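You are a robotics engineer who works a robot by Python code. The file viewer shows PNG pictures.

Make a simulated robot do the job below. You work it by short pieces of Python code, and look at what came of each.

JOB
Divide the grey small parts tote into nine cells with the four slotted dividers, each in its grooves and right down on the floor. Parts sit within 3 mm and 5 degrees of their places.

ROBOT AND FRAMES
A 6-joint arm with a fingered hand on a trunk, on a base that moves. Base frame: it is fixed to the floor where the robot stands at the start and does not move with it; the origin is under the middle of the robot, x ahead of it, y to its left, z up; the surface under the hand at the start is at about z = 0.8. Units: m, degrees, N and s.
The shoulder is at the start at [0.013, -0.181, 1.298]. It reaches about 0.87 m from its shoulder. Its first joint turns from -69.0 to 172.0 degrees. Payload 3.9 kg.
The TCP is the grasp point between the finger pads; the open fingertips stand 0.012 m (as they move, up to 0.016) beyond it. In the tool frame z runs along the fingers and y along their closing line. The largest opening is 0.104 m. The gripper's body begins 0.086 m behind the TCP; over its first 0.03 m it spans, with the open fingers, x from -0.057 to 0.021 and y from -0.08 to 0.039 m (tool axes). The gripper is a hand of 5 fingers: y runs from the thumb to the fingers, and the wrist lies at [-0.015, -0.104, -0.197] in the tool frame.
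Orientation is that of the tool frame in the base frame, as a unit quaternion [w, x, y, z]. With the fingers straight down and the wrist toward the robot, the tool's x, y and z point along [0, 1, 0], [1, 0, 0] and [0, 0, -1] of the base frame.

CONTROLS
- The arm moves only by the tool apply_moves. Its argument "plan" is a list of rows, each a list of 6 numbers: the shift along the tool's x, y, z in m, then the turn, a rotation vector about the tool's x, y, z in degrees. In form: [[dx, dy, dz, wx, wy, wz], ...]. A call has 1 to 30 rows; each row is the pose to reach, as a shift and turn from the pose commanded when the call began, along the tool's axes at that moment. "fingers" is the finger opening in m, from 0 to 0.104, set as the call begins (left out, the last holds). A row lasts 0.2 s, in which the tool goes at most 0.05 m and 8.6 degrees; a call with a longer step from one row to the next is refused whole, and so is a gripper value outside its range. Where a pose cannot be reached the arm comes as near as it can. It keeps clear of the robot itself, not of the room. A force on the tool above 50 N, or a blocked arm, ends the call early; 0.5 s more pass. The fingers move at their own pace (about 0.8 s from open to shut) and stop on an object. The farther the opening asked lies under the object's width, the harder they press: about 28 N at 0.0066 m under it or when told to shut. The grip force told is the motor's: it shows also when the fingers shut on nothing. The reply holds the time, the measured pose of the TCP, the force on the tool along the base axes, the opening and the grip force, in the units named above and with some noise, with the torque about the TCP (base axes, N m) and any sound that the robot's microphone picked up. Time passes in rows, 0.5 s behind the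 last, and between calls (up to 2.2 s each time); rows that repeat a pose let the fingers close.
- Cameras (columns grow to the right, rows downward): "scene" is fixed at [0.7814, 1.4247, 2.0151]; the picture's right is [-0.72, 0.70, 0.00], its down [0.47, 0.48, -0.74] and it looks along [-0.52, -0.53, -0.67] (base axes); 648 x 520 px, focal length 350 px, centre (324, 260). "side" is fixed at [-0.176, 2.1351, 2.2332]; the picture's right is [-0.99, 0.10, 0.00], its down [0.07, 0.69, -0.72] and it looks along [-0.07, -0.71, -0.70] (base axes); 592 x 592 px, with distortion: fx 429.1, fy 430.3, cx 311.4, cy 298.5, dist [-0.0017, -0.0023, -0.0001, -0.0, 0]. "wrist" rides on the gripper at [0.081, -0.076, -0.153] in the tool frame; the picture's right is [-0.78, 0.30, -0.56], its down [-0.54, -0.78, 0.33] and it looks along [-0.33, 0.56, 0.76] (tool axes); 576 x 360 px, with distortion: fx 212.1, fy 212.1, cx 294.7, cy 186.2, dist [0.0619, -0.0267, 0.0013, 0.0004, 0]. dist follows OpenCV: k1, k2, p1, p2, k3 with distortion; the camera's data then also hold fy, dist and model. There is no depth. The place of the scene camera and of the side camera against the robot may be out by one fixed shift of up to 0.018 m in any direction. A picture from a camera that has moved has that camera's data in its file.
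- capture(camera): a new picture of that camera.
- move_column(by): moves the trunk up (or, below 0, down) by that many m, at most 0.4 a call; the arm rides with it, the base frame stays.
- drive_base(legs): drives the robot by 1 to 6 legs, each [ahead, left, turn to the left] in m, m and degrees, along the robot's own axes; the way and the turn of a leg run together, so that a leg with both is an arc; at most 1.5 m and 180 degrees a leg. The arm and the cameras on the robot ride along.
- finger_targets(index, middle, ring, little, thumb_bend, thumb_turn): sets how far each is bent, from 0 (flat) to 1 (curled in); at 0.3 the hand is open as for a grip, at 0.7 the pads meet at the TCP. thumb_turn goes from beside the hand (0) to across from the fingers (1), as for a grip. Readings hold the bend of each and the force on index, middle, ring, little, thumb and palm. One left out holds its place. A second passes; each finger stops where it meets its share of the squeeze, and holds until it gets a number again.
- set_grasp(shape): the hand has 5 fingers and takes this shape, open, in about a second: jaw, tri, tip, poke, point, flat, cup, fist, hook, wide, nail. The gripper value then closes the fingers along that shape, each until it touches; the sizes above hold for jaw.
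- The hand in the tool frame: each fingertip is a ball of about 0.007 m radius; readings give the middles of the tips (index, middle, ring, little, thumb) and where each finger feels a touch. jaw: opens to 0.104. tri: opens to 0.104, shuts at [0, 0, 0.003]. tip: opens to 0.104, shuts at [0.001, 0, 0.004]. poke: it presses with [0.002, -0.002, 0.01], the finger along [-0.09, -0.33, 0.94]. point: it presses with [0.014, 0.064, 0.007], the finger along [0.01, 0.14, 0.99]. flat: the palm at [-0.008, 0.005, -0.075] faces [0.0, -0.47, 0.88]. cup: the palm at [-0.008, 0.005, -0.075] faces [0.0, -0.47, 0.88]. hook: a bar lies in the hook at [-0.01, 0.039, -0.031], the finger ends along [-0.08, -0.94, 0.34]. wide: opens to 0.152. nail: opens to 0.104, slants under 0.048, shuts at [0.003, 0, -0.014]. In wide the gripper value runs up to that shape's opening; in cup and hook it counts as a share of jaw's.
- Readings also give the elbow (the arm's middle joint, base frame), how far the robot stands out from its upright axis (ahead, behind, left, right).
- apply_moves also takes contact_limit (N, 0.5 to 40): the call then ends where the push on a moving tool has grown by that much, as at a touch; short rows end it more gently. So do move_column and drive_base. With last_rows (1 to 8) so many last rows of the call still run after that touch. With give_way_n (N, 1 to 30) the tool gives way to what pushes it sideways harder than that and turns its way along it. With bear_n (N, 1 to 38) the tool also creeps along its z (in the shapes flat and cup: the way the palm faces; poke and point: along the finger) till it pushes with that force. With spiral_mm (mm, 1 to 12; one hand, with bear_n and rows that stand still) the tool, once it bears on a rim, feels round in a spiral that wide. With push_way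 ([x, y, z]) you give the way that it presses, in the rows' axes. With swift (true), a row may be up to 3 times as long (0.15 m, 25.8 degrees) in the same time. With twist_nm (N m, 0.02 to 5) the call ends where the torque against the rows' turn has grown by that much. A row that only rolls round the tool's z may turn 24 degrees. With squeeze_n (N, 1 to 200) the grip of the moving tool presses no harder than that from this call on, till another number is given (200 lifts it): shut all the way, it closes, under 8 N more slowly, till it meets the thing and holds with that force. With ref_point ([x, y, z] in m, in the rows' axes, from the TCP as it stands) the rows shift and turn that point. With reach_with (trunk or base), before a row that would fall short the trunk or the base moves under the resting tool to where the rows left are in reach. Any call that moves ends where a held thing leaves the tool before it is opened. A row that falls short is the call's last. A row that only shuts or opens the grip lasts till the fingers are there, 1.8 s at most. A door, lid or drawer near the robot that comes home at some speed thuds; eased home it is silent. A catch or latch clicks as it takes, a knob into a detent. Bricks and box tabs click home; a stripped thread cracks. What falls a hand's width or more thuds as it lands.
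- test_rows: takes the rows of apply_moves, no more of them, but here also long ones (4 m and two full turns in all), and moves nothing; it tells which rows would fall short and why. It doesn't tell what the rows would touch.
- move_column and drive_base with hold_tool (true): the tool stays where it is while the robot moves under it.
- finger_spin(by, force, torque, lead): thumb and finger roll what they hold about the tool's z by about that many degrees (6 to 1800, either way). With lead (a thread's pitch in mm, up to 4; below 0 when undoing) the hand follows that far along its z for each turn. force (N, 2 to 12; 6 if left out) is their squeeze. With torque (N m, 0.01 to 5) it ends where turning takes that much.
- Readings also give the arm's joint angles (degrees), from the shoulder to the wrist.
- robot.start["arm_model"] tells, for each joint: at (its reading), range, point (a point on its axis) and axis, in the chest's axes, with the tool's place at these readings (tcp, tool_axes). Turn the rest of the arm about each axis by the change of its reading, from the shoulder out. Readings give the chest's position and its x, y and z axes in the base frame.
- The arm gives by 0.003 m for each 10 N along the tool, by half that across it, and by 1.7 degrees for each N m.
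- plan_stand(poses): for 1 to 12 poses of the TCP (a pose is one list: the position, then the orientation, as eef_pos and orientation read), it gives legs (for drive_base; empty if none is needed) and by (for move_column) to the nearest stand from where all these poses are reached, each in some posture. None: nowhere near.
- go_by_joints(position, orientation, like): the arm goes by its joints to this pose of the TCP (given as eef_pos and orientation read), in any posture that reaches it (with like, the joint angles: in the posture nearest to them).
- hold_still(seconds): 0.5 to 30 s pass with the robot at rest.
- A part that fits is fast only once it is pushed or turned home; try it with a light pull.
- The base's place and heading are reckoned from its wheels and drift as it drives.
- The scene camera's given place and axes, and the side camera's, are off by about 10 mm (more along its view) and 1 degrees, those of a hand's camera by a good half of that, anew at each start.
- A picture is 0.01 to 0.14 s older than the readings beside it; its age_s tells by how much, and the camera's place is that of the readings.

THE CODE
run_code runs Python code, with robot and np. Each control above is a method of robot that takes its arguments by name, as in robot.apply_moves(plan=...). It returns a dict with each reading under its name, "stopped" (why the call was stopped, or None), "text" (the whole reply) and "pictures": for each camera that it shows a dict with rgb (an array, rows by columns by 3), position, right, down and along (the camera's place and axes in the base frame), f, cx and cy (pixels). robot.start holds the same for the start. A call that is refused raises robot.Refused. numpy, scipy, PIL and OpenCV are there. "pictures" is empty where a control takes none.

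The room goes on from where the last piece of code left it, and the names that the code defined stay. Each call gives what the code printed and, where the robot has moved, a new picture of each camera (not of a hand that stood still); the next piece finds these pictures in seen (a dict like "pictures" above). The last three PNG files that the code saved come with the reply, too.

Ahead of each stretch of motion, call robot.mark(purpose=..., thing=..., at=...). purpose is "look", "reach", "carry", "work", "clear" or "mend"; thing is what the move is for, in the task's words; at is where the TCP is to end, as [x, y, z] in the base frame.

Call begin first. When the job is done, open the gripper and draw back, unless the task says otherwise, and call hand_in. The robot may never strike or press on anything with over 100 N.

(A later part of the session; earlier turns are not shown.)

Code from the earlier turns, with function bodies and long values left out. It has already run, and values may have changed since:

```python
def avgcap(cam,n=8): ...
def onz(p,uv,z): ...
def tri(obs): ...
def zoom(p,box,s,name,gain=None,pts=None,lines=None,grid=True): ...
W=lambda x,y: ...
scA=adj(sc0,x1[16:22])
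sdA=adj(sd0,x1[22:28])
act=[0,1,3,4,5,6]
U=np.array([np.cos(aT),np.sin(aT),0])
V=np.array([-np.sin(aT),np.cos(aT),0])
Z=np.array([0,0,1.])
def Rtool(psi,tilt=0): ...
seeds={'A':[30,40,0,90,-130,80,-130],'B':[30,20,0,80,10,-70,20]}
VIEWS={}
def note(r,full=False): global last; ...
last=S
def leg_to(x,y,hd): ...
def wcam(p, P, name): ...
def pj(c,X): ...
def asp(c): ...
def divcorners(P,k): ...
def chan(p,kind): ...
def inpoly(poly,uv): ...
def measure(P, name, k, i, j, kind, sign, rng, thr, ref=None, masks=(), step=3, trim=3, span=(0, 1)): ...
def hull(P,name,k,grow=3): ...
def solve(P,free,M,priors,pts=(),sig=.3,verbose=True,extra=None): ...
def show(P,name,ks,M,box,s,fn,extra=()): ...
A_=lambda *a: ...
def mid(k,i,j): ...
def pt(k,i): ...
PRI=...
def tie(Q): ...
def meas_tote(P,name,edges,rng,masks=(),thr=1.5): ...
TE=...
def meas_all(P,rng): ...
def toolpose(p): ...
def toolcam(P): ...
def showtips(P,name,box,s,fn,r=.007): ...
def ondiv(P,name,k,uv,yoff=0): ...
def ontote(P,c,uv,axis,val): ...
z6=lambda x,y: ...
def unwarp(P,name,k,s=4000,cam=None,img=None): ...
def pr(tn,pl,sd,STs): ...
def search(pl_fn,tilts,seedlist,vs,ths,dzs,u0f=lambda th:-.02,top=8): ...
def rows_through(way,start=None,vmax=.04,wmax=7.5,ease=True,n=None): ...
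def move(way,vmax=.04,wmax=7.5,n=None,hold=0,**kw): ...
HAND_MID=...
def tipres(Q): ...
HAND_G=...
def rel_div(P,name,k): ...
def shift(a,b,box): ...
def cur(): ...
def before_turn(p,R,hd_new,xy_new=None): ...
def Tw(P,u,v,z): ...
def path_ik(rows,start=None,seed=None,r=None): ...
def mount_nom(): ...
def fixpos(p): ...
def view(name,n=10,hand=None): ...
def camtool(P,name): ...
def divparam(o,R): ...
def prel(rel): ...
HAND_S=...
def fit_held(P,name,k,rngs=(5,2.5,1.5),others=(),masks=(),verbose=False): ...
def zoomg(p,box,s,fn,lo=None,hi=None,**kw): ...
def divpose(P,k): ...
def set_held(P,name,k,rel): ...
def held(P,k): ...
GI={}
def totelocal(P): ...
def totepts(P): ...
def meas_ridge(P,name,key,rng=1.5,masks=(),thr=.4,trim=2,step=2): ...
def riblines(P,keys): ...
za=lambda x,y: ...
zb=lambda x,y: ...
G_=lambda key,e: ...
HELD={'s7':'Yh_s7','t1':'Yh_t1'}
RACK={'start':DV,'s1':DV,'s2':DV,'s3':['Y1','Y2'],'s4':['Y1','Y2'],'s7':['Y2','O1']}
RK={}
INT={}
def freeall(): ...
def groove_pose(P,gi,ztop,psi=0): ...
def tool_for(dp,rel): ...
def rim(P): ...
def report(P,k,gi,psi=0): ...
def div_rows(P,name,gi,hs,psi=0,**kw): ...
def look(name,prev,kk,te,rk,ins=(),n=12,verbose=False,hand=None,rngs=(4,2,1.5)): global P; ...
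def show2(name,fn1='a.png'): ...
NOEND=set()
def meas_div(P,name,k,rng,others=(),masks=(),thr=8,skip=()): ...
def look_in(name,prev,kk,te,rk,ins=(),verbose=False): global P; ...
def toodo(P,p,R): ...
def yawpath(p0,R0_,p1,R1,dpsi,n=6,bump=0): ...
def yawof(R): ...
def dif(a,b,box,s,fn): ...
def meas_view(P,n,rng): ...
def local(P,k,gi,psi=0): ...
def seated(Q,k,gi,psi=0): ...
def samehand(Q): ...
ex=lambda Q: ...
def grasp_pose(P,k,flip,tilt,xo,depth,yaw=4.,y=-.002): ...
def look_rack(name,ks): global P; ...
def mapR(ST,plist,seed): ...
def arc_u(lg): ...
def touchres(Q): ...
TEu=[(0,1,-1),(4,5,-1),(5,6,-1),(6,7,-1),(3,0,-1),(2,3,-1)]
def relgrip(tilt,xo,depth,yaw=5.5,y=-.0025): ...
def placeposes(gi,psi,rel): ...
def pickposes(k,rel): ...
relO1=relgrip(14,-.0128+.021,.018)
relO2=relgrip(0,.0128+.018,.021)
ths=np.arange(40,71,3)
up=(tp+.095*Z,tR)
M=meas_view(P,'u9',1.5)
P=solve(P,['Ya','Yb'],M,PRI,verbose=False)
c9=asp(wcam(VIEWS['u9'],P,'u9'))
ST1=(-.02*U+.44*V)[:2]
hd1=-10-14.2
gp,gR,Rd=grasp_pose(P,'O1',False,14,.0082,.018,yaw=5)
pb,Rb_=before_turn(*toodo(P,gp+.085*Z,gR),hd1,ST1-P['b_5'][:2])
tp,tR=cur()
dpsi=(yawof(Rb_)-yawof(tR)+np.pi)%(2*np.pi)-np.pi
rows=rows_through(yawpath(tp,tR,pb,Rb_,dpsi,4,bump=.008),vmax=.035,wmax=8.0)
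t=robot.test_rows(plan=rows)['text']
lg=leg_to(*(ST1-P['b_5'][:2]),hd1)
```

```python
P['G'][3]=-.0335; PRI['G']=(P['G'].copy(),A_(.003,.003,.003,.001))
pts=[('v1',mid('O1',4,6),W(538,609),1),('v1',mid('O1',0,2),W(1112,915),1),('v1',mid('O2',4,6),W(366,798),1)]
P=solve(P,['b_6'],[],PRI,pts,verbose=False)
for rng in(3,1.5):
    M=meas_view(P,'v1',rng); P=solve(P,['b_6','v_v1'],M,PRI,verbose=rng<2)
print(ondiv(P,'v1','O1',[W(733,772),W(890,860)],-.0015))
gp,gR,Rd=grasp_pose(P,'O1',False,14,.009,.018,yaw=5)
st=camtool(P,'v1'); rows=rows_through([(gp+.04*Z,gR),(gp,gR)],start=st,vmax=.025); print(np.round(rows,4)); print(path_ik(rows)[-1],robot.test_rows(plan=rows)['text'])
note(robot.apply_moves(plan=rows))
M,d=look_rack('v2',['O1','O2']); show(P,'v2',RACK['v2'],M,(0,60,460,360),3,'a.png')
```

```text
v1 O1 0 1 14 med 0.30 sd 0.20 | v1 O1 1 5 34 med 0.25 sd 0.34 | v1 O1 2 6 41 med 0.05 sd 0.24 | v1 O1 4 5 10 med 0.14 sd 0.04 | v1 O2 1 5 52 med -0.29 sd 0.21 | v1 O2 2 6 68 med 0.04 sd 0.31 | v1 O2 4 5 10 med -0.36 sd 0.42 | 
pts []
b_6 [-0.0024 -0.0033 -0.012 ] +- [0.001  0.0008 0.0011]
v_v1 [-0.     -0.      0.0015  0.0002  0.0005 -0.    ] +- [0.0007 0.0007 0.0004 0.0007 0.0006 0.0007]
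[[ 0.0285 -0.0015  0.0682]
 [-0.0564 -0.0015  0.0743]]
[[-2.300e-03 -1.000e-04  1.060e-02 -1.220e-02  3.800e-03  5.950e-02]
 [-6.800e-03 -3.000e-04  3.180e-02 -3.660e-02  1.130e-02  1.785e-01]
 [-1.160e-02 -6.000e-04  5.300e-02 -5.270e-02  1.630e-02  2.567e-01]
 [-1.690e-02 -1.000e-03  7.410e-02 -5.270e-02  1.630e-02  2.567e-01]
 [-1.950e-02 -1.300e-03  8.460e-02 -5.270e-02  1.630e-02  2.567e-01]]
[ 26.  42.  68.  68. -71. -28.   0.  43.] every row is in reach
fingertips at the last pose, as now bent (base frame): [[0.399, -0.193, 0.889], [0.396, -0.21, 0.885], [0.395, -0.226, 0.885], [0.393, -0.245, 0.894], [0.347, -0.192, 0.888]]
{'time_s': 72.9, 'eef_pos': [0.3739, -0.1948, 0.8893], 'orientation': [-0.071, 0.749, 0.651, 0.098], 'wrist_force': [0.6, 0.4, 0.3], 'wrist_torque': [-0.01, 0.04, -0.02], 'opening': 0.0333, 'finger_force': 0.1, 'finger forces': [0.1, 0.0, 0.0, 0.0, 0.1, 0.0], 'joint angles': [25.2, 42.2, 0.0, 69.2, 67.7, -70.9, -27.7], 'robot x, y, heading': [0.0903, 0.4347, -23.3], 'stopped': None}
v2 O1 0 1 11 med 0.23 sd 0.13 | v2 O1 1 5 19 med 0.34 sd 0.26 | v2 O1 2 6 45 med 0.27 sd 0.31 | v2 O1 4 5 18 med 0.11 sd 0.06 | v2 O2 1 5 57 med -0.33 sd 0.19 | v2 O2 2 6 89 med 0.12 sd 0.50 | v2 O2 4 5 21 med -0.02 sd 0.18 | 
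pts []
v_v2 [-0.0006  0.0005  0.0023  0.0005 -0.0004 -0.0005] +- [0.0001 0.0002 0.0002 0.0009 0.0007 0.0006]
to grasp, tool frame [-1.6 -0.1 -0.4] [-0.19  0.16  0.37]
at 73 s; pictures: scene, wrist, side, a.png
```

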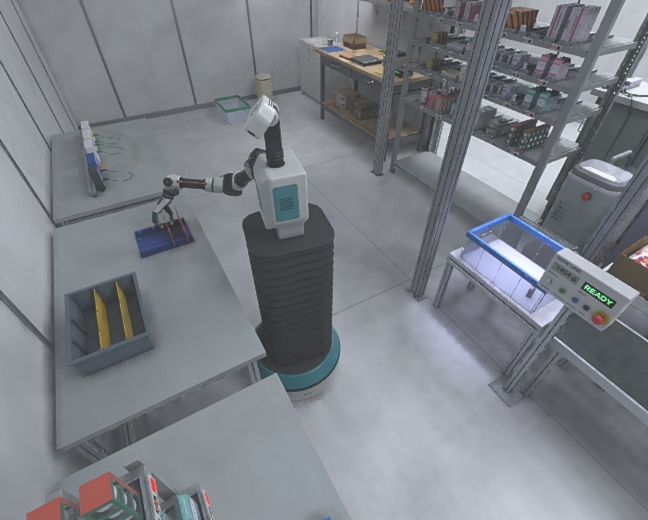

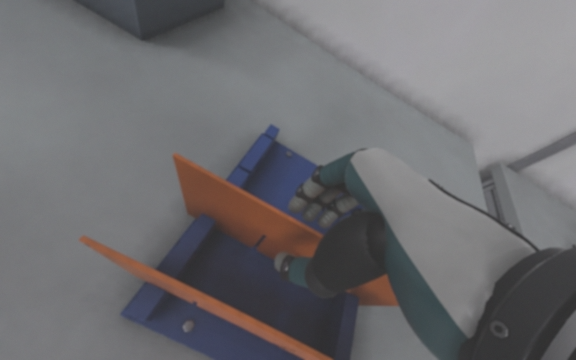

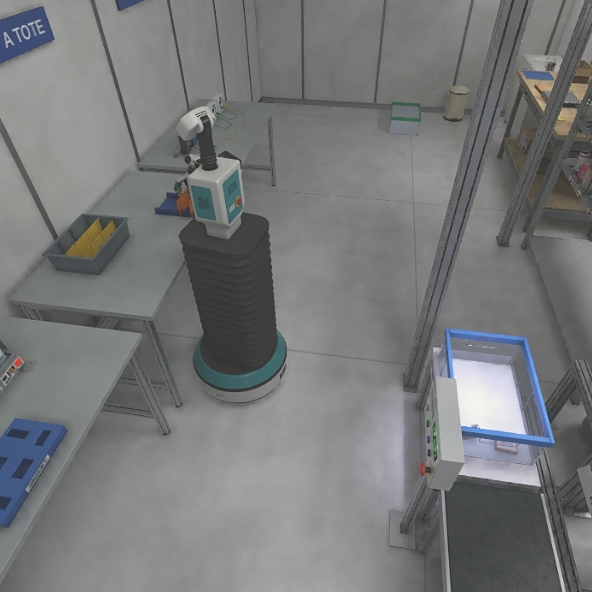

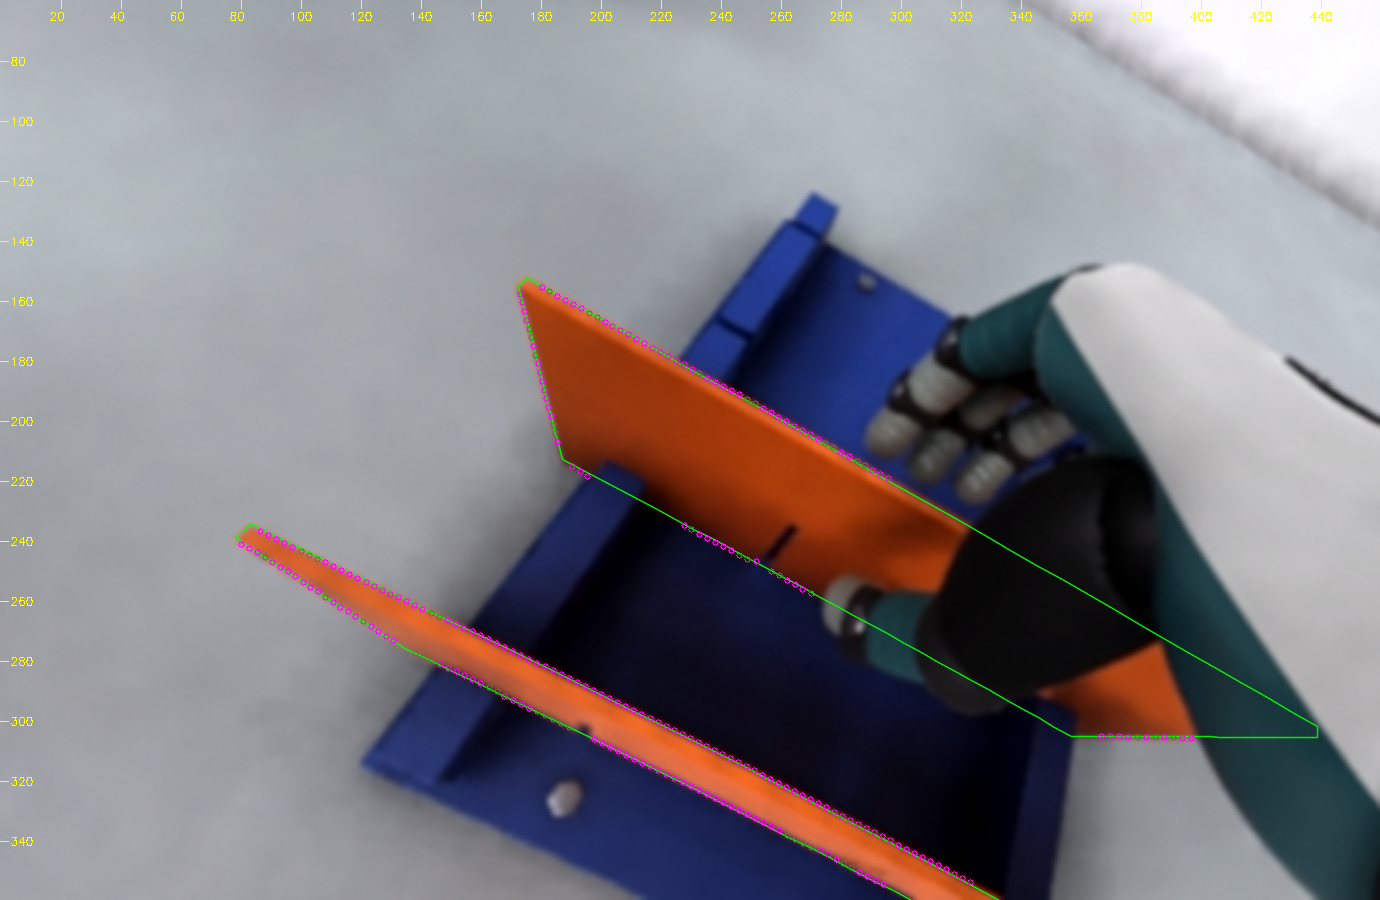

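```python
note(robot.apply_moves(plan=[[0]*6],fingers=0.0)); print(last['bend'],last.get('touch'))
relO1=rel_div(P,'v2','O1'); prel(relO1)
ST1p=(-.015*U+.51*V)[:2]; hd1p=37-14.2
tgt=tool_for(groove_pose(P,3,rim(P)+.033+P['Ho'][0],-90),relO1)
pb,Rb_=before_turn(*toodo(P,*tgt),hd1p,ST1p-P['b_6'][:2])
tp,tR=cur(); up=(tp+.125*Z,tR); dpsi=-((yawof(tR)-yawof(Rb_))%(2*np.pi)); print(np.degrees(dpsi),pb)
rows=[[0]*6]+rows_through([up]+yawpath(*up,pb,Rb_,dpsi,10,bump=.003),vmax=.03,wmax=8.0); print(len(rows)); np.set_printoptions(suppress=True,linewidth=160); print(path_ik(rows)); t=robot.test_rows(plan=rows)['text']; print(t)
robot.mark(purpose='carry',thing='first orange divider',at=(tgt[0]-.141*Z).round(3).tolist())
if t.startswith('every row') and last['finger_force']>20:
    note(robot.apply_moves(plan=rows),True)
    p=view('v3',12,HAND_S); k='Oh_v3'; set_held(P,'v3',k,relO1); show(P,'v3',[k],[],(0,0,460,360),3,'a.png')
```

```text
{'time_s': 75.0, 'eef_pos': [0.374, -0.1947, 0.8893], 'orientation': [-0.072, 0.749, 0.651, 0.098], 'wrist_force': [-0.1, 1.0, -0.4], 'wrist_torque': [0.01, -0.09, 0.24], 'opening': 0.0, 'finger_force': 28.4, 'finger forces': [13.0, 9.3, 5.0, 1.7, 28.9, 0.0], 'joint angles': [25.2, 42.2, 0.0, 69.1, 67.8, -70.9, -27.7], 'robot x, y, heading': [0.0903, 0.4347, -23.3], 'stopped': None}
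[0.7, 0.7, 0.71, 0.72, 0.7, 1.0] [[0.007, 0.0022, 0.0037], [-0.0133, 0.0003, 0.0042], [-0.0281, -0.0011, 0.0009], [-0.043, -0.0021, -0.0132], [0.0002, -0.0022, 0.0029]]
in hand: top middle [ -5.8  -2.5 -20. ] rot [  0.57 -13.62   5.38]
-136.27068041654428 [ 0.33797587 -0.28979929  1.03056433]
24
[[  26.   42.   68.   68.  -71.  -28.    0.   43.]
 [  25.   43.   70.   68.  -72.  -26.    0.   42.]
 [  25.   45.   74.   69.  -74.  -23.    0.   40.]
 [  26.   48.   78.   70.  -76.  -20.    0.   37.]
 [  27.   49.   80.   72.  -78.  -17.    0.   36.]
 [  28.   51.   83.   72.  -80.  -13.    0.   34.]
 [  24.   53.   87.   69.  -75.   -4.    0.   32.]
 [  21.   54.   90.   65.  -71.    6.    0.   31.]
 [  18.   55.   93.   59.  -69.   16.    0.   30.]
 [  16.   55.   95.   53.  -69.   26.    0.   30.]
 [  16.   54.   97.   46.  -70.   35.    0.   31.]
 [  16.   52.   98.   39.  -72.   43.    0.   33.]
 [  17.   49.   98.   32.  -76.   50.    0.   36.]
 [  18.   46.   98.   25.  -80.   55.    0.   35.]
 [  21.   43.   96.   19.  -84.   60.    0.   31.]
 [  23.   40.   95.   12.  -87.   65.    0.   28.]
 [  26.   37.   92.    5.  -91.   69.    0.   24.]
 [  29.   34.   89.   -1.  -94.   73.    0.   21.]
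 [  32.   32.   85.   -6.  -96.   77.    0.   19.]
 [  35.   29.   80.  -12.  -98.   81.    0.   17.]
 [  38.   28.   75.  -16. -100.   86.    0.   15.]
 [  42.   26.   69.  -20. -102.   92.    0.   13.]
 [  46.   25.   62.  -23. -103.   97.    0.   12.]
 [  48.   25.   58.  -24. -103.  100.    0.   12.]]
every row is in reach
fingertips at the last pose, as now bent (base frame): [[0.336, -0.3, 1.03], [0.325, -0.282, 1.025], [0.317, -0.269, 1.024], [0.309, -0.255, 1.034], [0.342, -0.288, 1.029]]
time_s: 80.3
eef_pos: [0.3362, -0.29, 1.0305]
orientation: [0.063, 0.883, -0.455, 0.1]
wrist_force: [0.1, 0.3, -0.2]
wrist_torque: [-0.01, 0.03, -0.01]
opening: 0.0
finger_force: 27.9
shape: jaw
bend: [0.7, 0.71, 0.72, 0.72, 0.71, 1.0]
finger forces: [16.7, 8.2, 2.9, 0.0, 27.8, 0.1]
fingertips: [[0.0043, 0.0074, 0.004], [-0.0103, 0.0042, 0.0035], [-0.0285, 0.0006, -0.0007], [-0.042, 0.0009, -0.013], [-0.0005, -0.0043, 0.0027]]
touch: [[0.0061, 0.0037, 0.0035], [-0.0088, 0.0003, 0.0041], [-0.0265, -0.004, -0.0014], -, [-0.0006, -0.0012, 0.0029]]
joint angles: [47.9, 24.5, 0.0, 58.7, -24.6, -104.2, 100.4]
elbow: [0.193, 0.0407, 1.117]
joints allow a turn about the tool's z of: [30.0, -190.0]
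trunk travel left (down, up): [-0.4, 0.057]
robot x, y, heading: [0.0903, 0.4347, -23.3]
stands out: [0.583, 0.319, 0.293, 0.598]
chest position: [0.0633, 0.4408, 1.2965]
chest axes: [[0.9169, -0.399, -0.0115], [0.3991, 0.9169, 0.0034], [0.0091, -0.0077, 0.9999]]
at 80 s; pictures: scene, wrist, side, a.png
```

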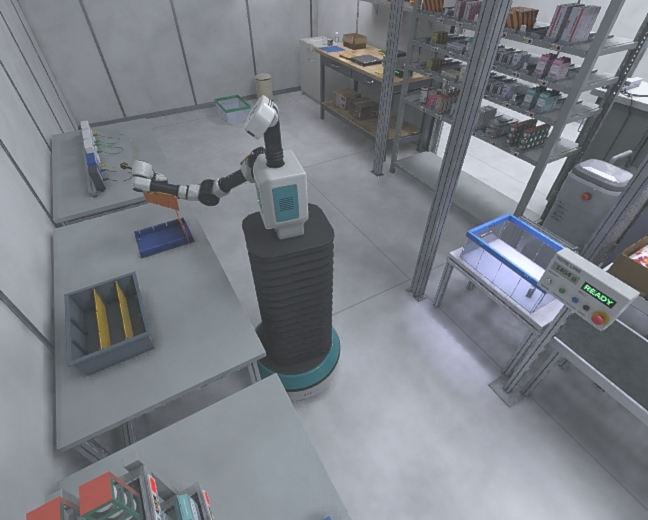

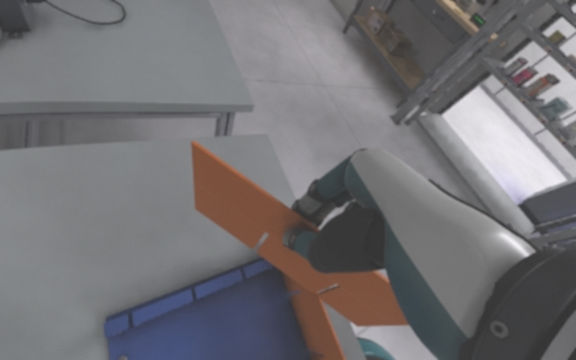

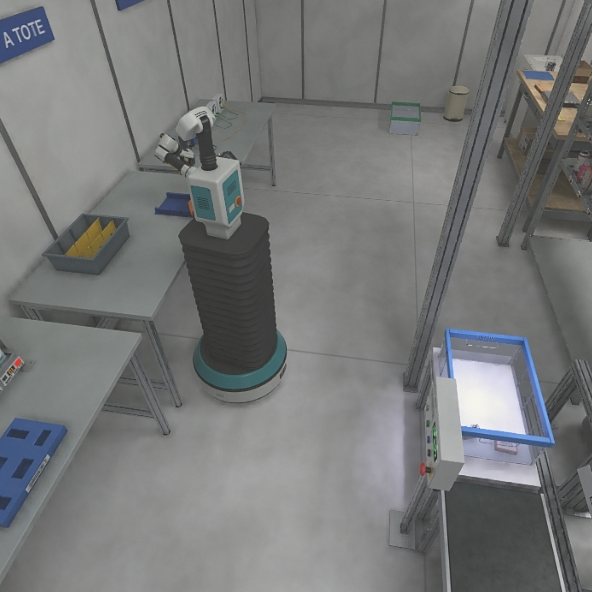

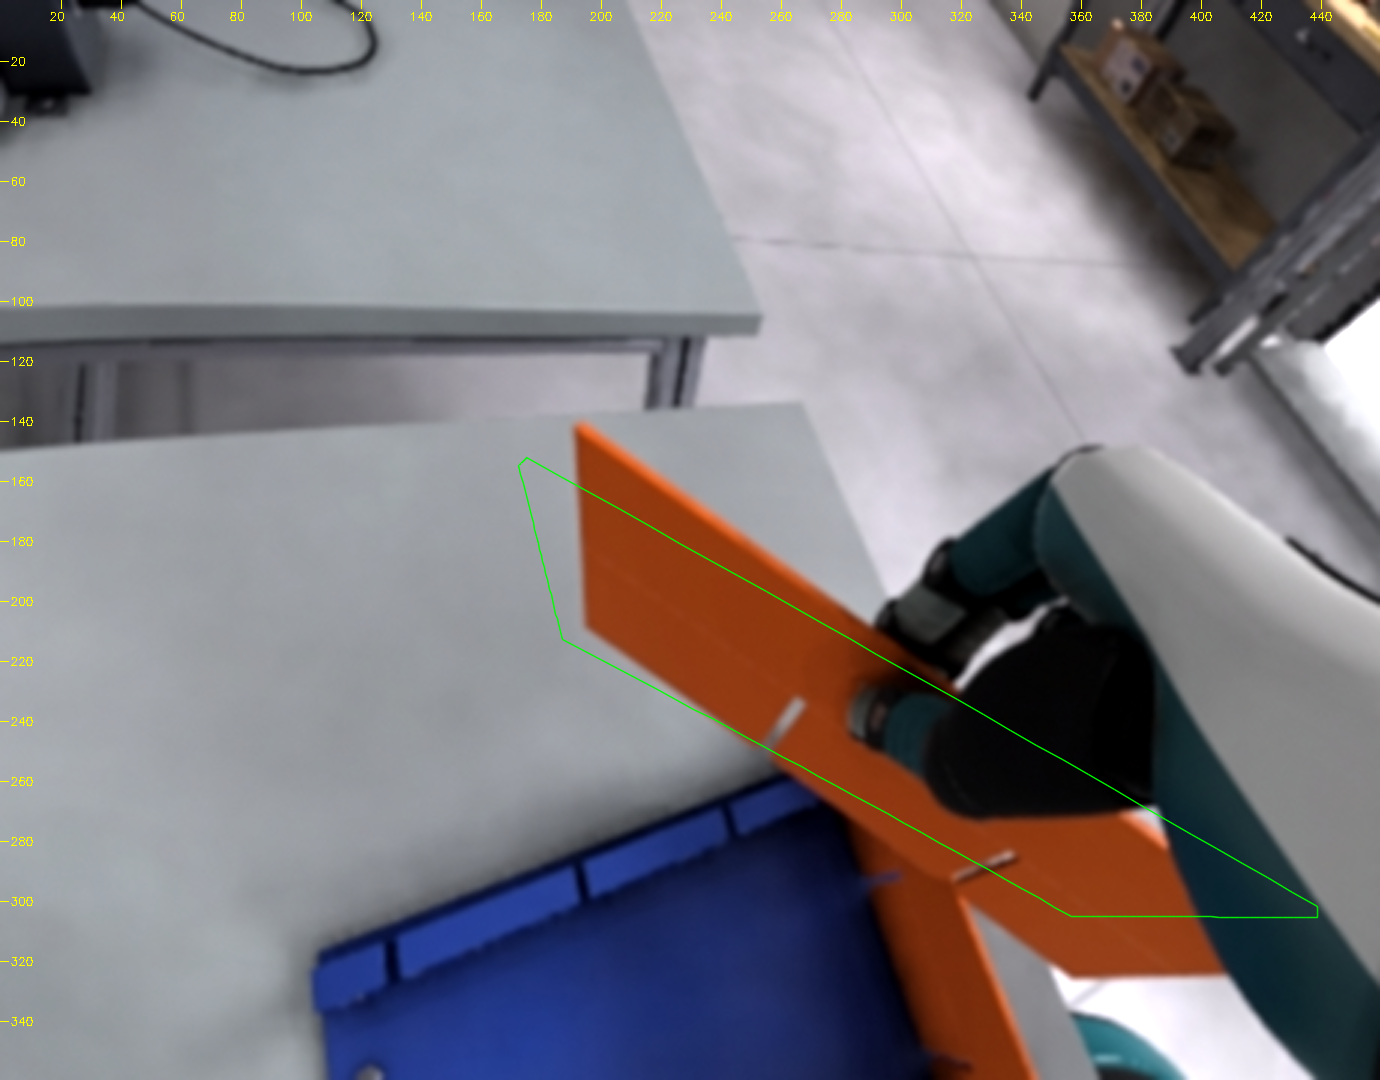

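```python
pts=[('v3',pt(k,5),W(586,628),1),('v3',pt(k,1),W(1070,978),1),('v3',mid(k,4,6),W(578,425),1)]
P=solve(P,[k],[],PRI,pts,verbose=False,extra=lambda Q:(Q[k][:3]-relO1[0])/.004)
P,Mh=fit_held(P,'v3',k,masks=[np.array([(275,262),(328,295),(345,340),(290,340)])],verbose=True); prel(held(P,k))
X=divcorners(P,k); print('corner z',X[:,2].round(4),'rim',rim(P))
ths=np.arange(30,48,2)
for v0 in(.47,.51):
    M_,Qs=mapR([(-.015,v0,th,0) for th in ths],placeposes(3,-90,held(P,k)),[60,20,0,50,-30,-95,110]); print(v0,dict(zip(ths.tolist(),M_.round(0).tolist())))
lg=leg_to(*(ST1p-P['b_6'][:2]),hd1p+.6); print(lg,arc_u(lg))
```

```text
v3 Oh_v3 0 1 16 med -0.02 sd 0.13 | v3 Oh_v3 1 5 39 med 0.01 sd 0.20 | v3 Oh_v3 2 6 36 med 0.05 sd 0.13 | v3 Oh_v3 4 5 21 med -0.05 sd 0.12 | 
pts []
Oh_v3 [-0.0065 -0.     -0.0217  0.0815 -0.2542  0.2384] +- [0.0005 0.0003 0.0005 0.0024 0.0046 0.0028]
in hand: top middle [ -6.5  -0.  -21.7] rot [  4.67 -14.56  13.66]
corner z [1.0536 0.9514 1.0534 0.9512 1.0472 0.9454 1.047  0.9452] rim 0.9131852218075861
0.47 {30: -4.0, 32: 2.0, 34: 7.0, 36: 11.0, 38: 15.0, 40: 13.0, 42: 12.0, 44: 10.0, 46: 8.0}
0.51 {30: 4.0, 32: 9.0, 34: 13.0, 36: 16.0, 38: 15.0, 40: 13.0, 42: 11.0, 44: 10.0, 46: 8.0}
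[0.023364110287986992, 0.06860729105311915, 46.7] [-0.019 -0.016 -0.013 -0.011 -0.01  -0.009 -0.009 -0.009 -0.01  -0.011 -0.013]
at 80 s; pictures: none, as the robot has not moved
```

```python
lg=leg_to(*((-.018*U+.505*V)[:2]-P['b_6'][:2]),hd1p+.6)
note(robot.drive_base(legs=[lg])); SES=7; P['b_7']=P['b_5'].copy(); PRI['b_7']=(np.zeros(3),A_(.015,.015,.02))
p=view('v4',12,HAND_S); k='Oh_v4'; HELD['v4']=k; set_held(P,'v4',k,held(P,'Oh_v3'))
show(P,'v4',[k,'T','Ya','Yb'],[],(0,0,460,360),3,'a.png',extra=riblines(P,[g for g in GI if g[0]=='top']))
```

```text
{'time_s': 82.6, 'eef_pos': [0.7993, 0.1694, 1.0317], 'orientation': [0.019, 0.99, -0.076, 0.116], 'wrist_force': [-0.3, 0.4, -1.4], 'wrist_torque': [-0.01, 0.02, -0.01], 'opening': 0.0, 'finger_force': 28.2, 'finger forces': [16.9, 8.1, 2.9, 0.0, 27.8, 0.0], 'joint angles': [47.9, 24.6, 0.0, 58.7, -24.6, -104.2, 100.3], 'robot x, y, heading': [0.1063, 0.5011, 21.9], 'stopped': None}
at 83 s; pictures: scene, wrist, side, a.png
```

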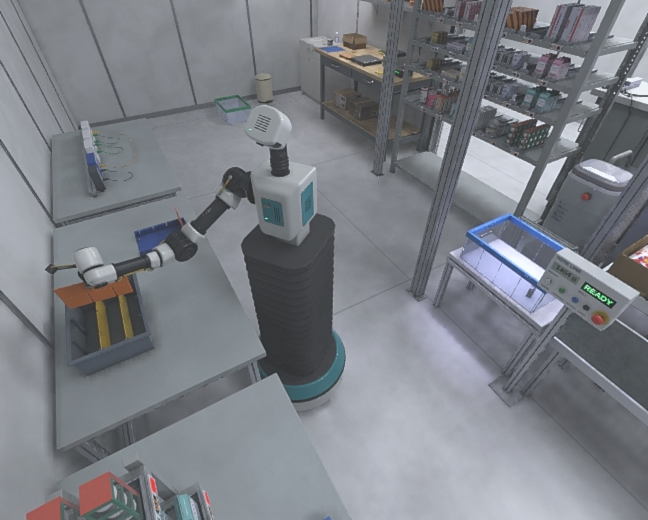

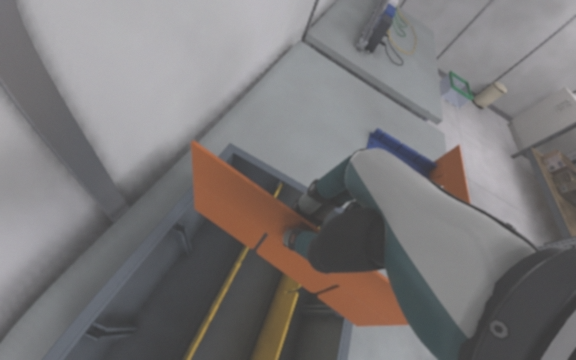

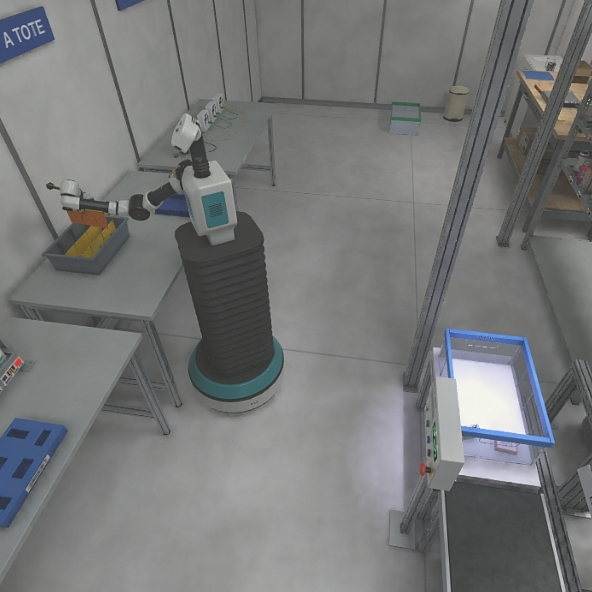

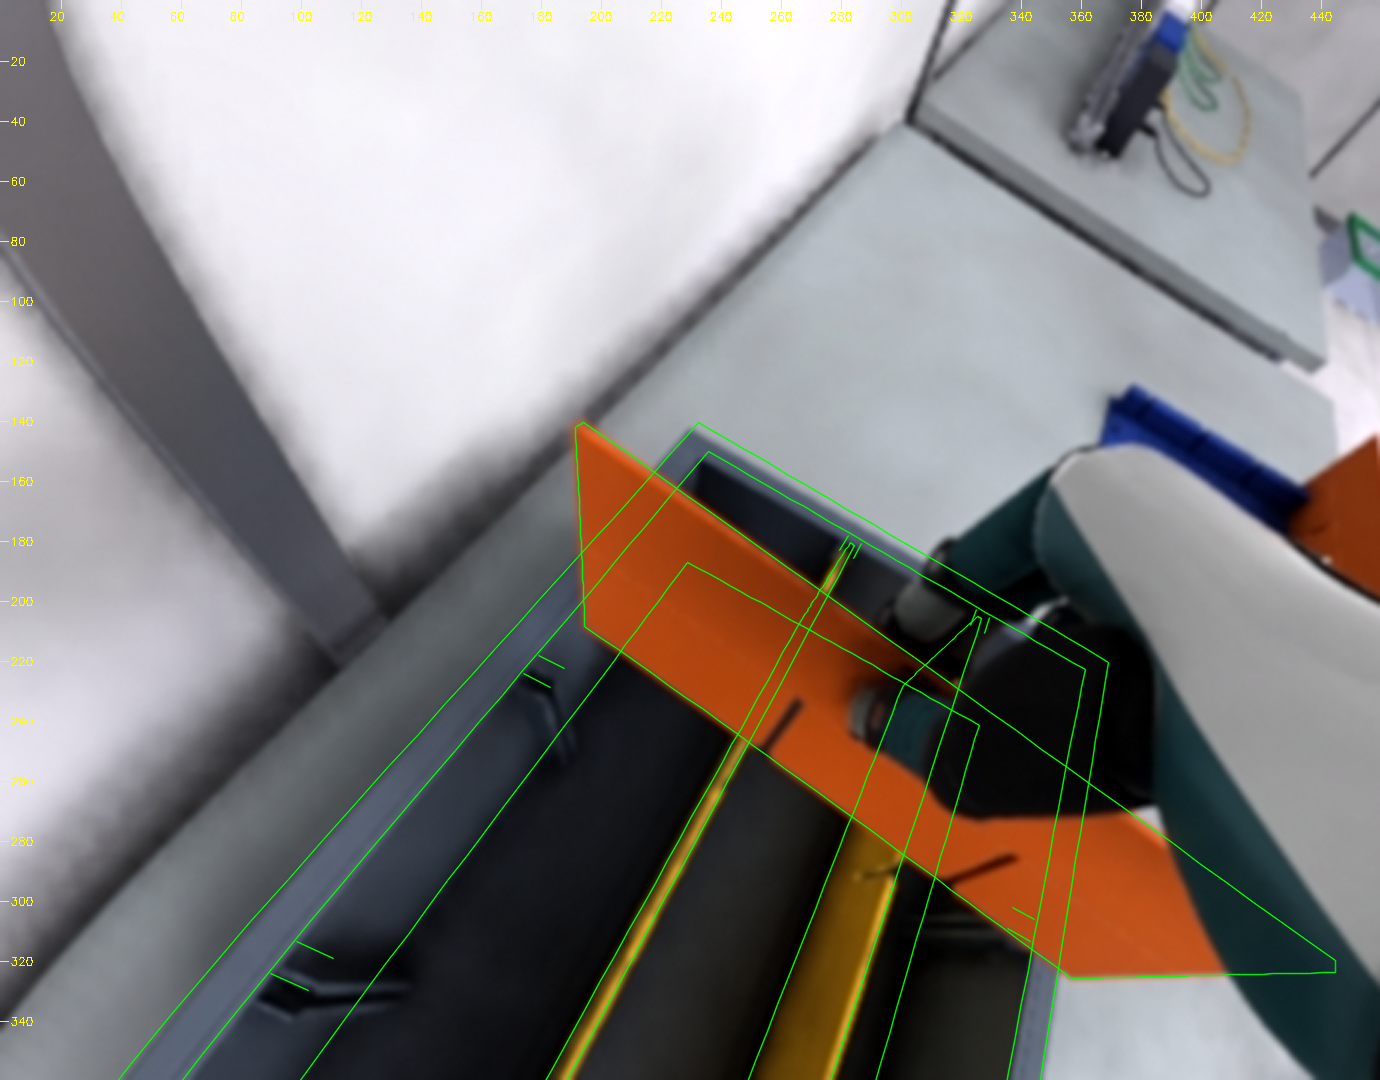

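```python
P,Mh=fit_held(P,'v4',k,others=['Ya','Yb']); prel(held(P,k))
pts=[('v4',pt('T',3),W(695,430),1),('v4',G_(('top',2,1,-1),1),W(317,983),1.5),('v4',G_(('top',2,1,1),1),W(293,1017),1.5),('v4',G_(('top',3,1,-1),1),W(556,680),1.5)]
P=solve(P,['b_7'],[],PRI,pts,verbose=True)
TEv=[(3,0,0),(7,4,-1),(2,3,-1),(6,7,-1),(5,6,-1),(1,2,-1)]; RKv=[('top',2,1,1),('top',2,1,-1),('top',3,1,1),('top',3,1,-1),('front',3,-1,1),('front',3,-1,-1),('front',2,1,1),('front',2,1,-1)]
def meas_view(P,n,rng):
    hs=[hull(P,n,HELD[n])] if n in HELD else []; ins=INT.get(n,[]); hi=[hull(P,n,k_,2) for k_ in ins]
    M=meas_tote(P,n,TE.get(n,[]),rng,masks=hs+hi)
    for k_ in RACK.get(n,[]): M+=meas_div(P,n,k_,rng,others=RACK[n],masks=hs)
    for k_ in ins: M+=[m for m in meas_div(P,n,k_,rng,others=ins,masks=hs) if not(m['i']&1 and m['j']&1 and n[0] in 'vwx')]
    if n in HELD: M+=meas_div(P,n,HELD[n],rng,others=RACK.get(n,[])+ins)
    for key in RK.get(n,[]):
        m=meas_ridge(P,n,key,min(rng,1.5),masks=hs+(hi if key[0]=='front' else []))
        if m: M.append(m)
    return M
TE['v4']=TEv; RK['v4']=RKv; INT['v4']=['Ya','Yb']
for rng in(3,1.5,1.5):
    M=[m for m in meas_view(P,'v4',rng) if m['kind']!='ridge' or rng<3]; P=solve(P,['b_7','v_v4',k],M,PRI,verbose=False)
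P=solve(P,['b_7','v_v4',k],M,PRI)
report(P,k,3,-90); show(P,'v4',[k,'T'],M,(40,120,420,360),3,'a.png',extra=riblines(P,RKv))
zoomg(VIEWS['v4'],(70,200,210,350),7,'b.png',lines=[pj(wcam(VIEWS['v4'],P,'v4'),L) for L in riblines(P,RKv)])
zoomg(VIEWS['v4'],(270,265,370,345),10,'c.png',lines=[pj(wcam(VIEWS['v4'],P,'v4'),L) for L in riblines(P,RKv)])
```

```text
in hand: top middle [ -6.    0.1 -22.1] rot [  5.11 -14.64  13.64]

pts [[-0.3, 0.0], [0.3, -0.1], [-0.2, -0.5], [0.2, 0.9]]
b_7 [-0.0004 -0.0092 -0.0058] +- [0.002  0.0048 0.006 ]
v4 T 3 0 74 med -0.36 sd 0.78 | v4 T 7 4 66 med 0.02 sd 0.35 | v4 T 2 3 26 med -0.12 sd 0.12 | v4 T 6 7 24 med -0.22 sd 0.10 | v4 T 5 6 13 med 0.15 sd 0.05 | v4 T 1 2 10 med -0.02 sd 0.07 | v4 Ya 0 4 43 med -0.06 sd 0.39 | v4 Yb 0 4 23 med 0.12 sd 0.33 | v4 Oh_v4 0 1 16 med -0.10 sd 0.16 | v4 Oh_v4 1 5 52 med 0.11 sd 0.23 | v4 Oh_v4 2 6 33 med 0.07 sd 0.14 | v4 Oh_v4 4 5 21 med -0.05 sd 0.12 | v4 T 52 53 5 med -0.15 sd 0.04 | v4 T 56 57 5 med -0.46 sd 0.17 | v4 T 68 69 4 med 1.07 sd 0.16 | v4 T 78 79 13 med -0.15 sd 0.10 | v4 T 82 83 11 med -0.05 sd 0.08 | v4 T 54 55 12 med 0.28 sd 0.18 | v4 T 58 59 11 med 0.08 sd 0.06 | 
pts []
b_7 [ 0.0043  0.003  -0.0216] +- [0.0008 0.001  0.0009]
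v_v4 [ 0.      0.     -0.0004  0.      0.0001 -0.    ] +- [0.0007 0.0007 0.0001 0.0006 0.0007 0.0007]
Oh_v4 [-0.006   0.0001 -0.0221  0.0891 -0.2555  0.2382] +- [0.0005 0.0003 0.0004 0.0025 0.0048 0.0028]
Oh_v4 [along, across, below rim] mm: bottom +x [106.9  19.2 -33.4] bottom -x [-117.2  -15.1  -40.1] top +x [ 115.8   30.1 -135.1] top -x [-123.1   -6.4 -142.2]
at 83 s; pictures: a.png, b.png, c.png
```

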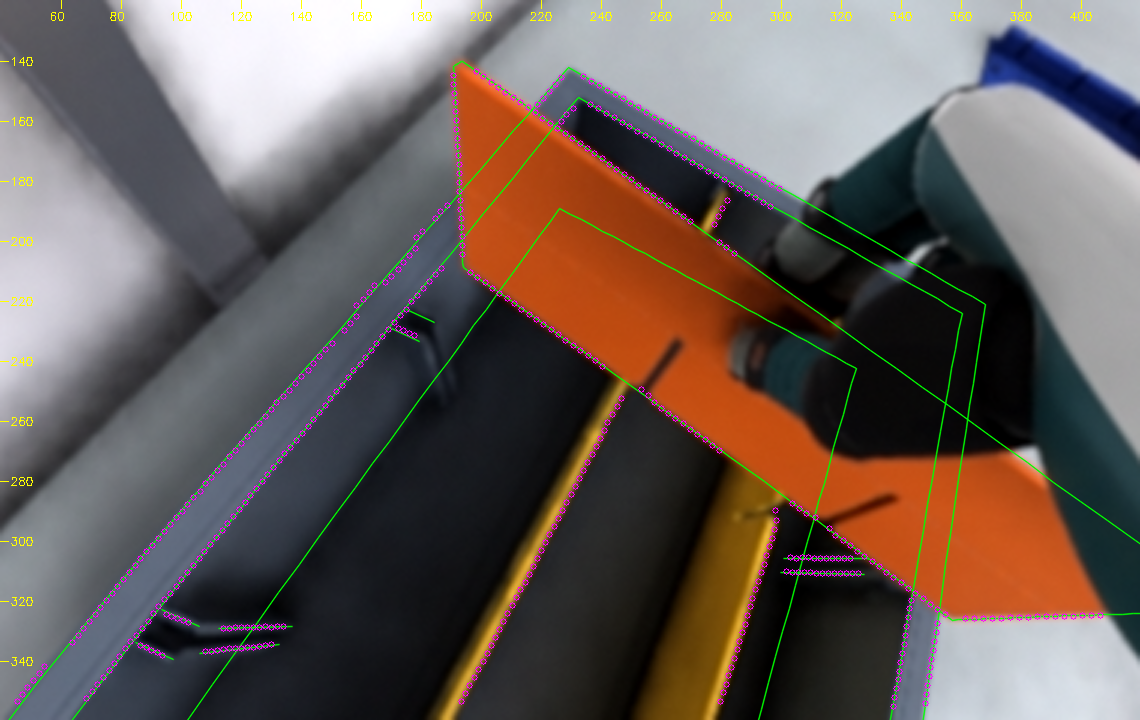

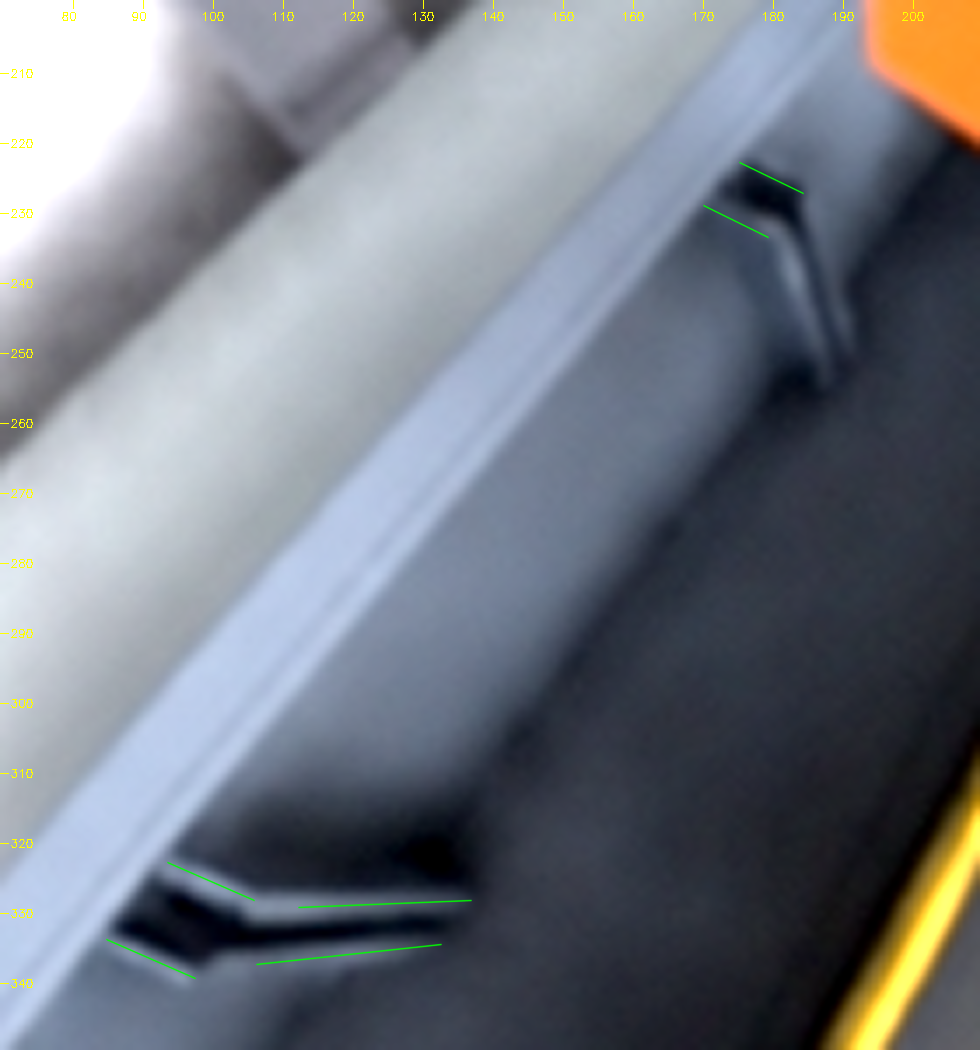

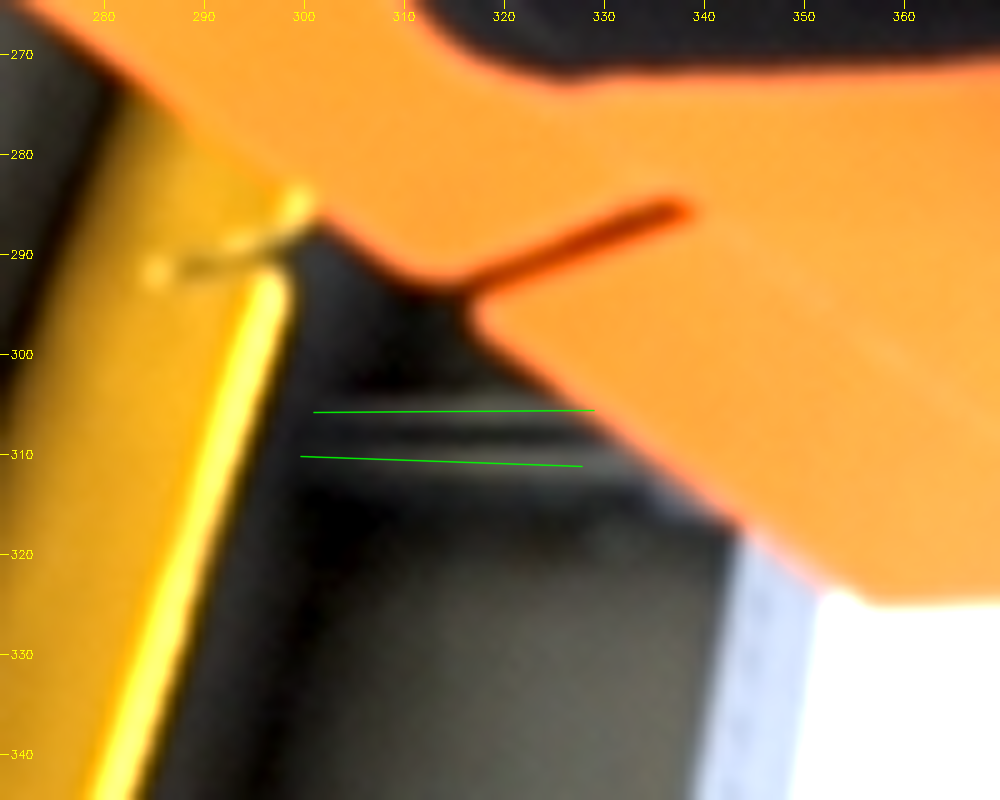

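```python
sc3,_=avgcap('scene',4); sd3,_=avgcap('side',4)
zoom(sc3,(30,230,150,330),8,'a.png'); zoom(sd3,(30,160,150,260),8,'b.png')
X,e=tri([(scA,np.array([49,270.])),(sdA,np.array([49.5,186]))]); print(X,X@U,X@V,e)
tp,tR=cur(); print('in tool',tR.T@(X-tp))
cv=asp(wcam(VIEWS['v4'],P,'v4')); print('wall foot u',[(x@U).round(3) for x in onz(cv,[W(560,440),W(800,215),W(200,810)],.7975)])
```

```text
[0.85754146 0.23518796 1.20751256] 0.7736462401901616 0.4383631262128061 [array([-0.1, -0.2]), array([-0. ,  0.1])]
in tool [ 0.08774959 -0.07065848 -0.16078255]
wall foot u [np.float64(0.959), np.float64(0.951), np.float64(0.951)]
at 83 s; pictures: a.png, b.png
```

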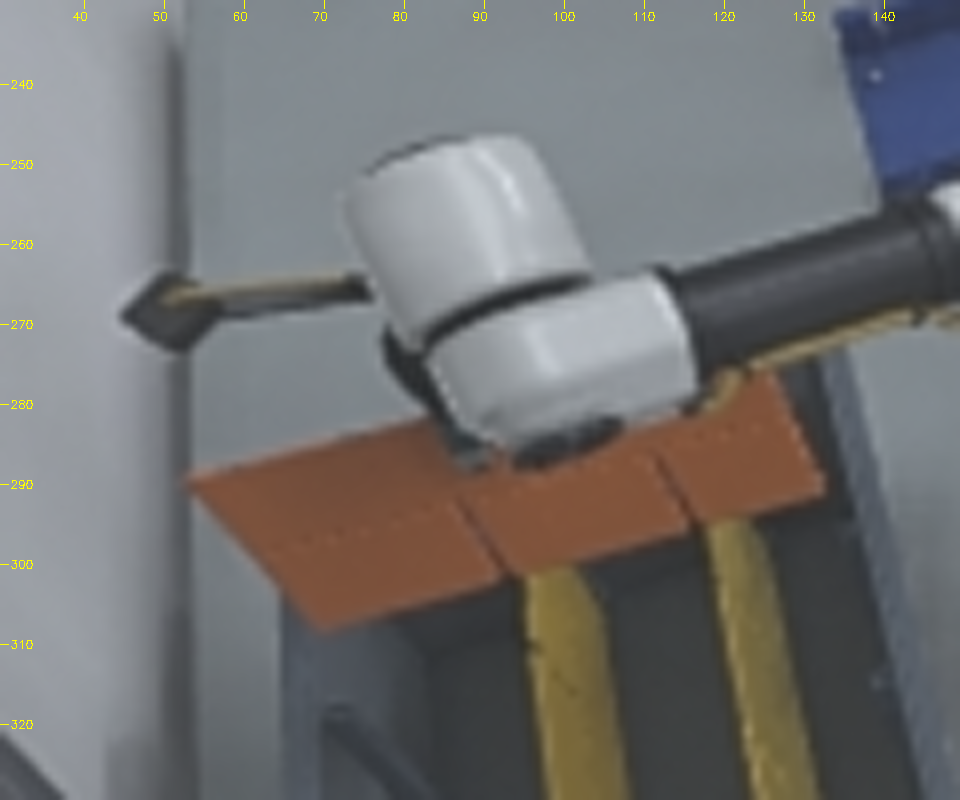

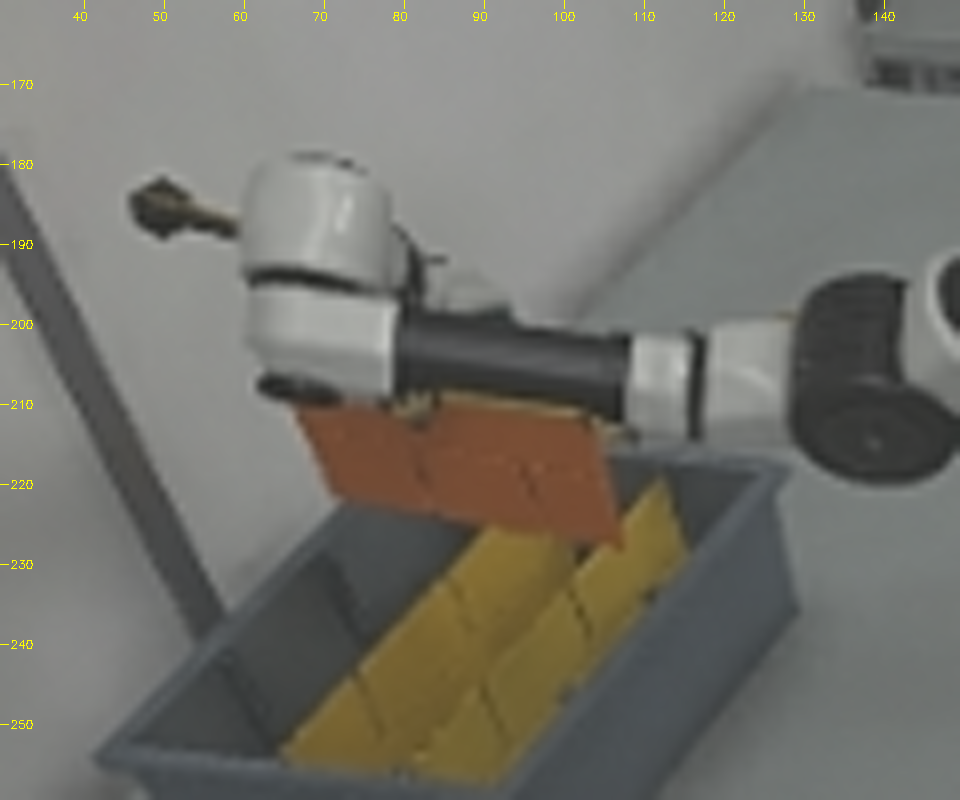

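```python
TEv=[(7,4,-1),(2,3,-1),(6,7,-1),(5,6,-1),(1,2,-1)]; RKv=[('top',2,1,1),('top',2,1,-1),('front',3,-1,1),('front',3,-1,-1),('front',2,1,1),('front',2,1,-1),('front',3,1,1),('front',3,1,-1)]; TE['v4']=TEv; RK['v4']=RKv
M=meas_view(P,'v4',1.5); P=solve(P,['b_7','v_v4',k],M,PRI,verbose=False); report(P,k,3,-90)
rows=div_rows(P,'v4',3,[.005],psi=-90,vmax=.012,wmax=2.2); print(np.round(rows,4)); print(path_ik(rows)[-1],robot.test_rows(plan=rows)['text'])
note(robot.apply_moves(plan=rows))
M=look('v5','v4','O',TEv,RKv,ins=['Ya','Yb'],verbose=True); report(P,HELD['v5'],3,-90)
show(P,'v5',[HELD['v5'],'T'],M,(40,100,440,360),3,'a.png',extra=riblines(P,RKv))
```

```text
Oh_v4 [along, across, below rim] mm: bottom +x [107.   19.1 -33.4] bottom -x [-117.1  -15.   -40.1] top +x [ 115.9   30.1 -135.2] top -x [-123.    -6.3 -142.3]
[[-0.0003 -0.0012  0.0031 -0.3326  0.1055 -0.9763]
 [-0.0008 -0.0036  0.0093 -0.9979  0.3166 -2.9288]
 [-0.0013 -0.006   0.0155 -1.6632  0.5276 -4.8814]
 [-0.0018 -0.0084  0.0218 -2.3284  0.7387 -6.8339]
 [-0.0023 -0.0108  0.028  -2.9937  0.9497 -8.7865]
 [-0.0026 -0.012   0.0311 -3.3263  1.0553 -9.7627]]
[ 42.  23.  60. -28. -96.  97.   0.  19.] every row is in reach
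fingertips at the last pose, as now bent (base frame): [[0.812, 0.173, 0.999], [0.797, 0.175, 0.995], [0.779, 0.178, 0.995], [0.762, 0.18, 1.003], [0.807, 0.185, 0.997]]
{'time_s': 84.9, 'eef_pos': [0.8057, 0.1804, 1.0017], 'orientation': [0.057, 0.991, 0.003, 0.12], 'wrist_force': [0.2, -0.3, -0.1], 'wrist_torque': [-0.01, 0.02, 0.01], 'opening': 0.0, 'finger_force': 28.3, 'finger forces': [17.2, 7.6, 3.1, 0.0, 27.9, 0.0], 'joint angles': [43.1, 22.2, 0.0, 59.7, -29.3, -96.5, 96.5], 'robot x, y, heading': [0.1063, 0.5011, 21.9], 'stopped': None}
v5 T 7 4 86 med 0.02 sd 0.37 | v5 T 2 3 20 med -0.20 sd 0.09 | v5 T 6 7 18 med -0.24 sd 0.08 | v5 T 5 6 10 med 0.21 sd 0.04 | v5 T 1 2 10 med -0.04 sd 0.05 | v5 Ya 0 4 45 med -0.03 sd 0.40 | v5 Ya 2 6 48 med 1.14 sd 0.20 | v5 Yb 0 4 21 med 0.03 sd 0.16 | v5 Oh_v5 0 1 16 med -0.07 sd 0.17 | v5 Oh_v5 1 5 53 med 0.07 sd 0.24 | v5 Oh_v5 2 6 35 med 0.07 sd 0.14 | v5 Oh_v5 4 5 21 med -0.02 sd 0.09 | v5 T 52 53 6 med -0.31 sd 0.02 | v5 T 56 57 6 med -0.15 sd 0.05 | v5 T 78 79 16 med -0.14 sd 0.23 | v5 T 82 83 16 med -0.04 sd 0.25 | v5 T 54 55 13 med 0.42 sd 0.37 | v5 T 58 59 12 med 0.01 sd 0.56 | v5 T 70 71 12 med 0.45 sd 0.09 | v5 T 74 75 12 med 1.07 sd 0.14 | 
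pts []
v_v5 [-0.0011  0.0021  0.0001 -0.0009 -0.0019  0.0019] +- [0.0002 0.0002 0.0002 0.0007 0.0008 0.0004]
Oh_v5 [-0.0059  0.0003 -0.0217  0.0904 -0.2498  0.226 ] +- [0.0005 0.0003 0.0005 0.0025 0.0046 0.0028]
in hand: top middle [ -5.9   0.3 -21.7] rot [  5.18 -14.31  12.95]
view corr [-1.1  2.1  0.1 -0.9 -1.9  1.9]
Oh_v5 [along, across, below rim] mm: bottom +x [113.3  -2.7  -6.2] bottom -x [-113.5   -0.1   -5.4] top +x [ 120.5   -2.8 -108.6] top -x [-121.3   -0.  -107.8]
at 85 s; pictures: scene, wrist, side, a.png
```

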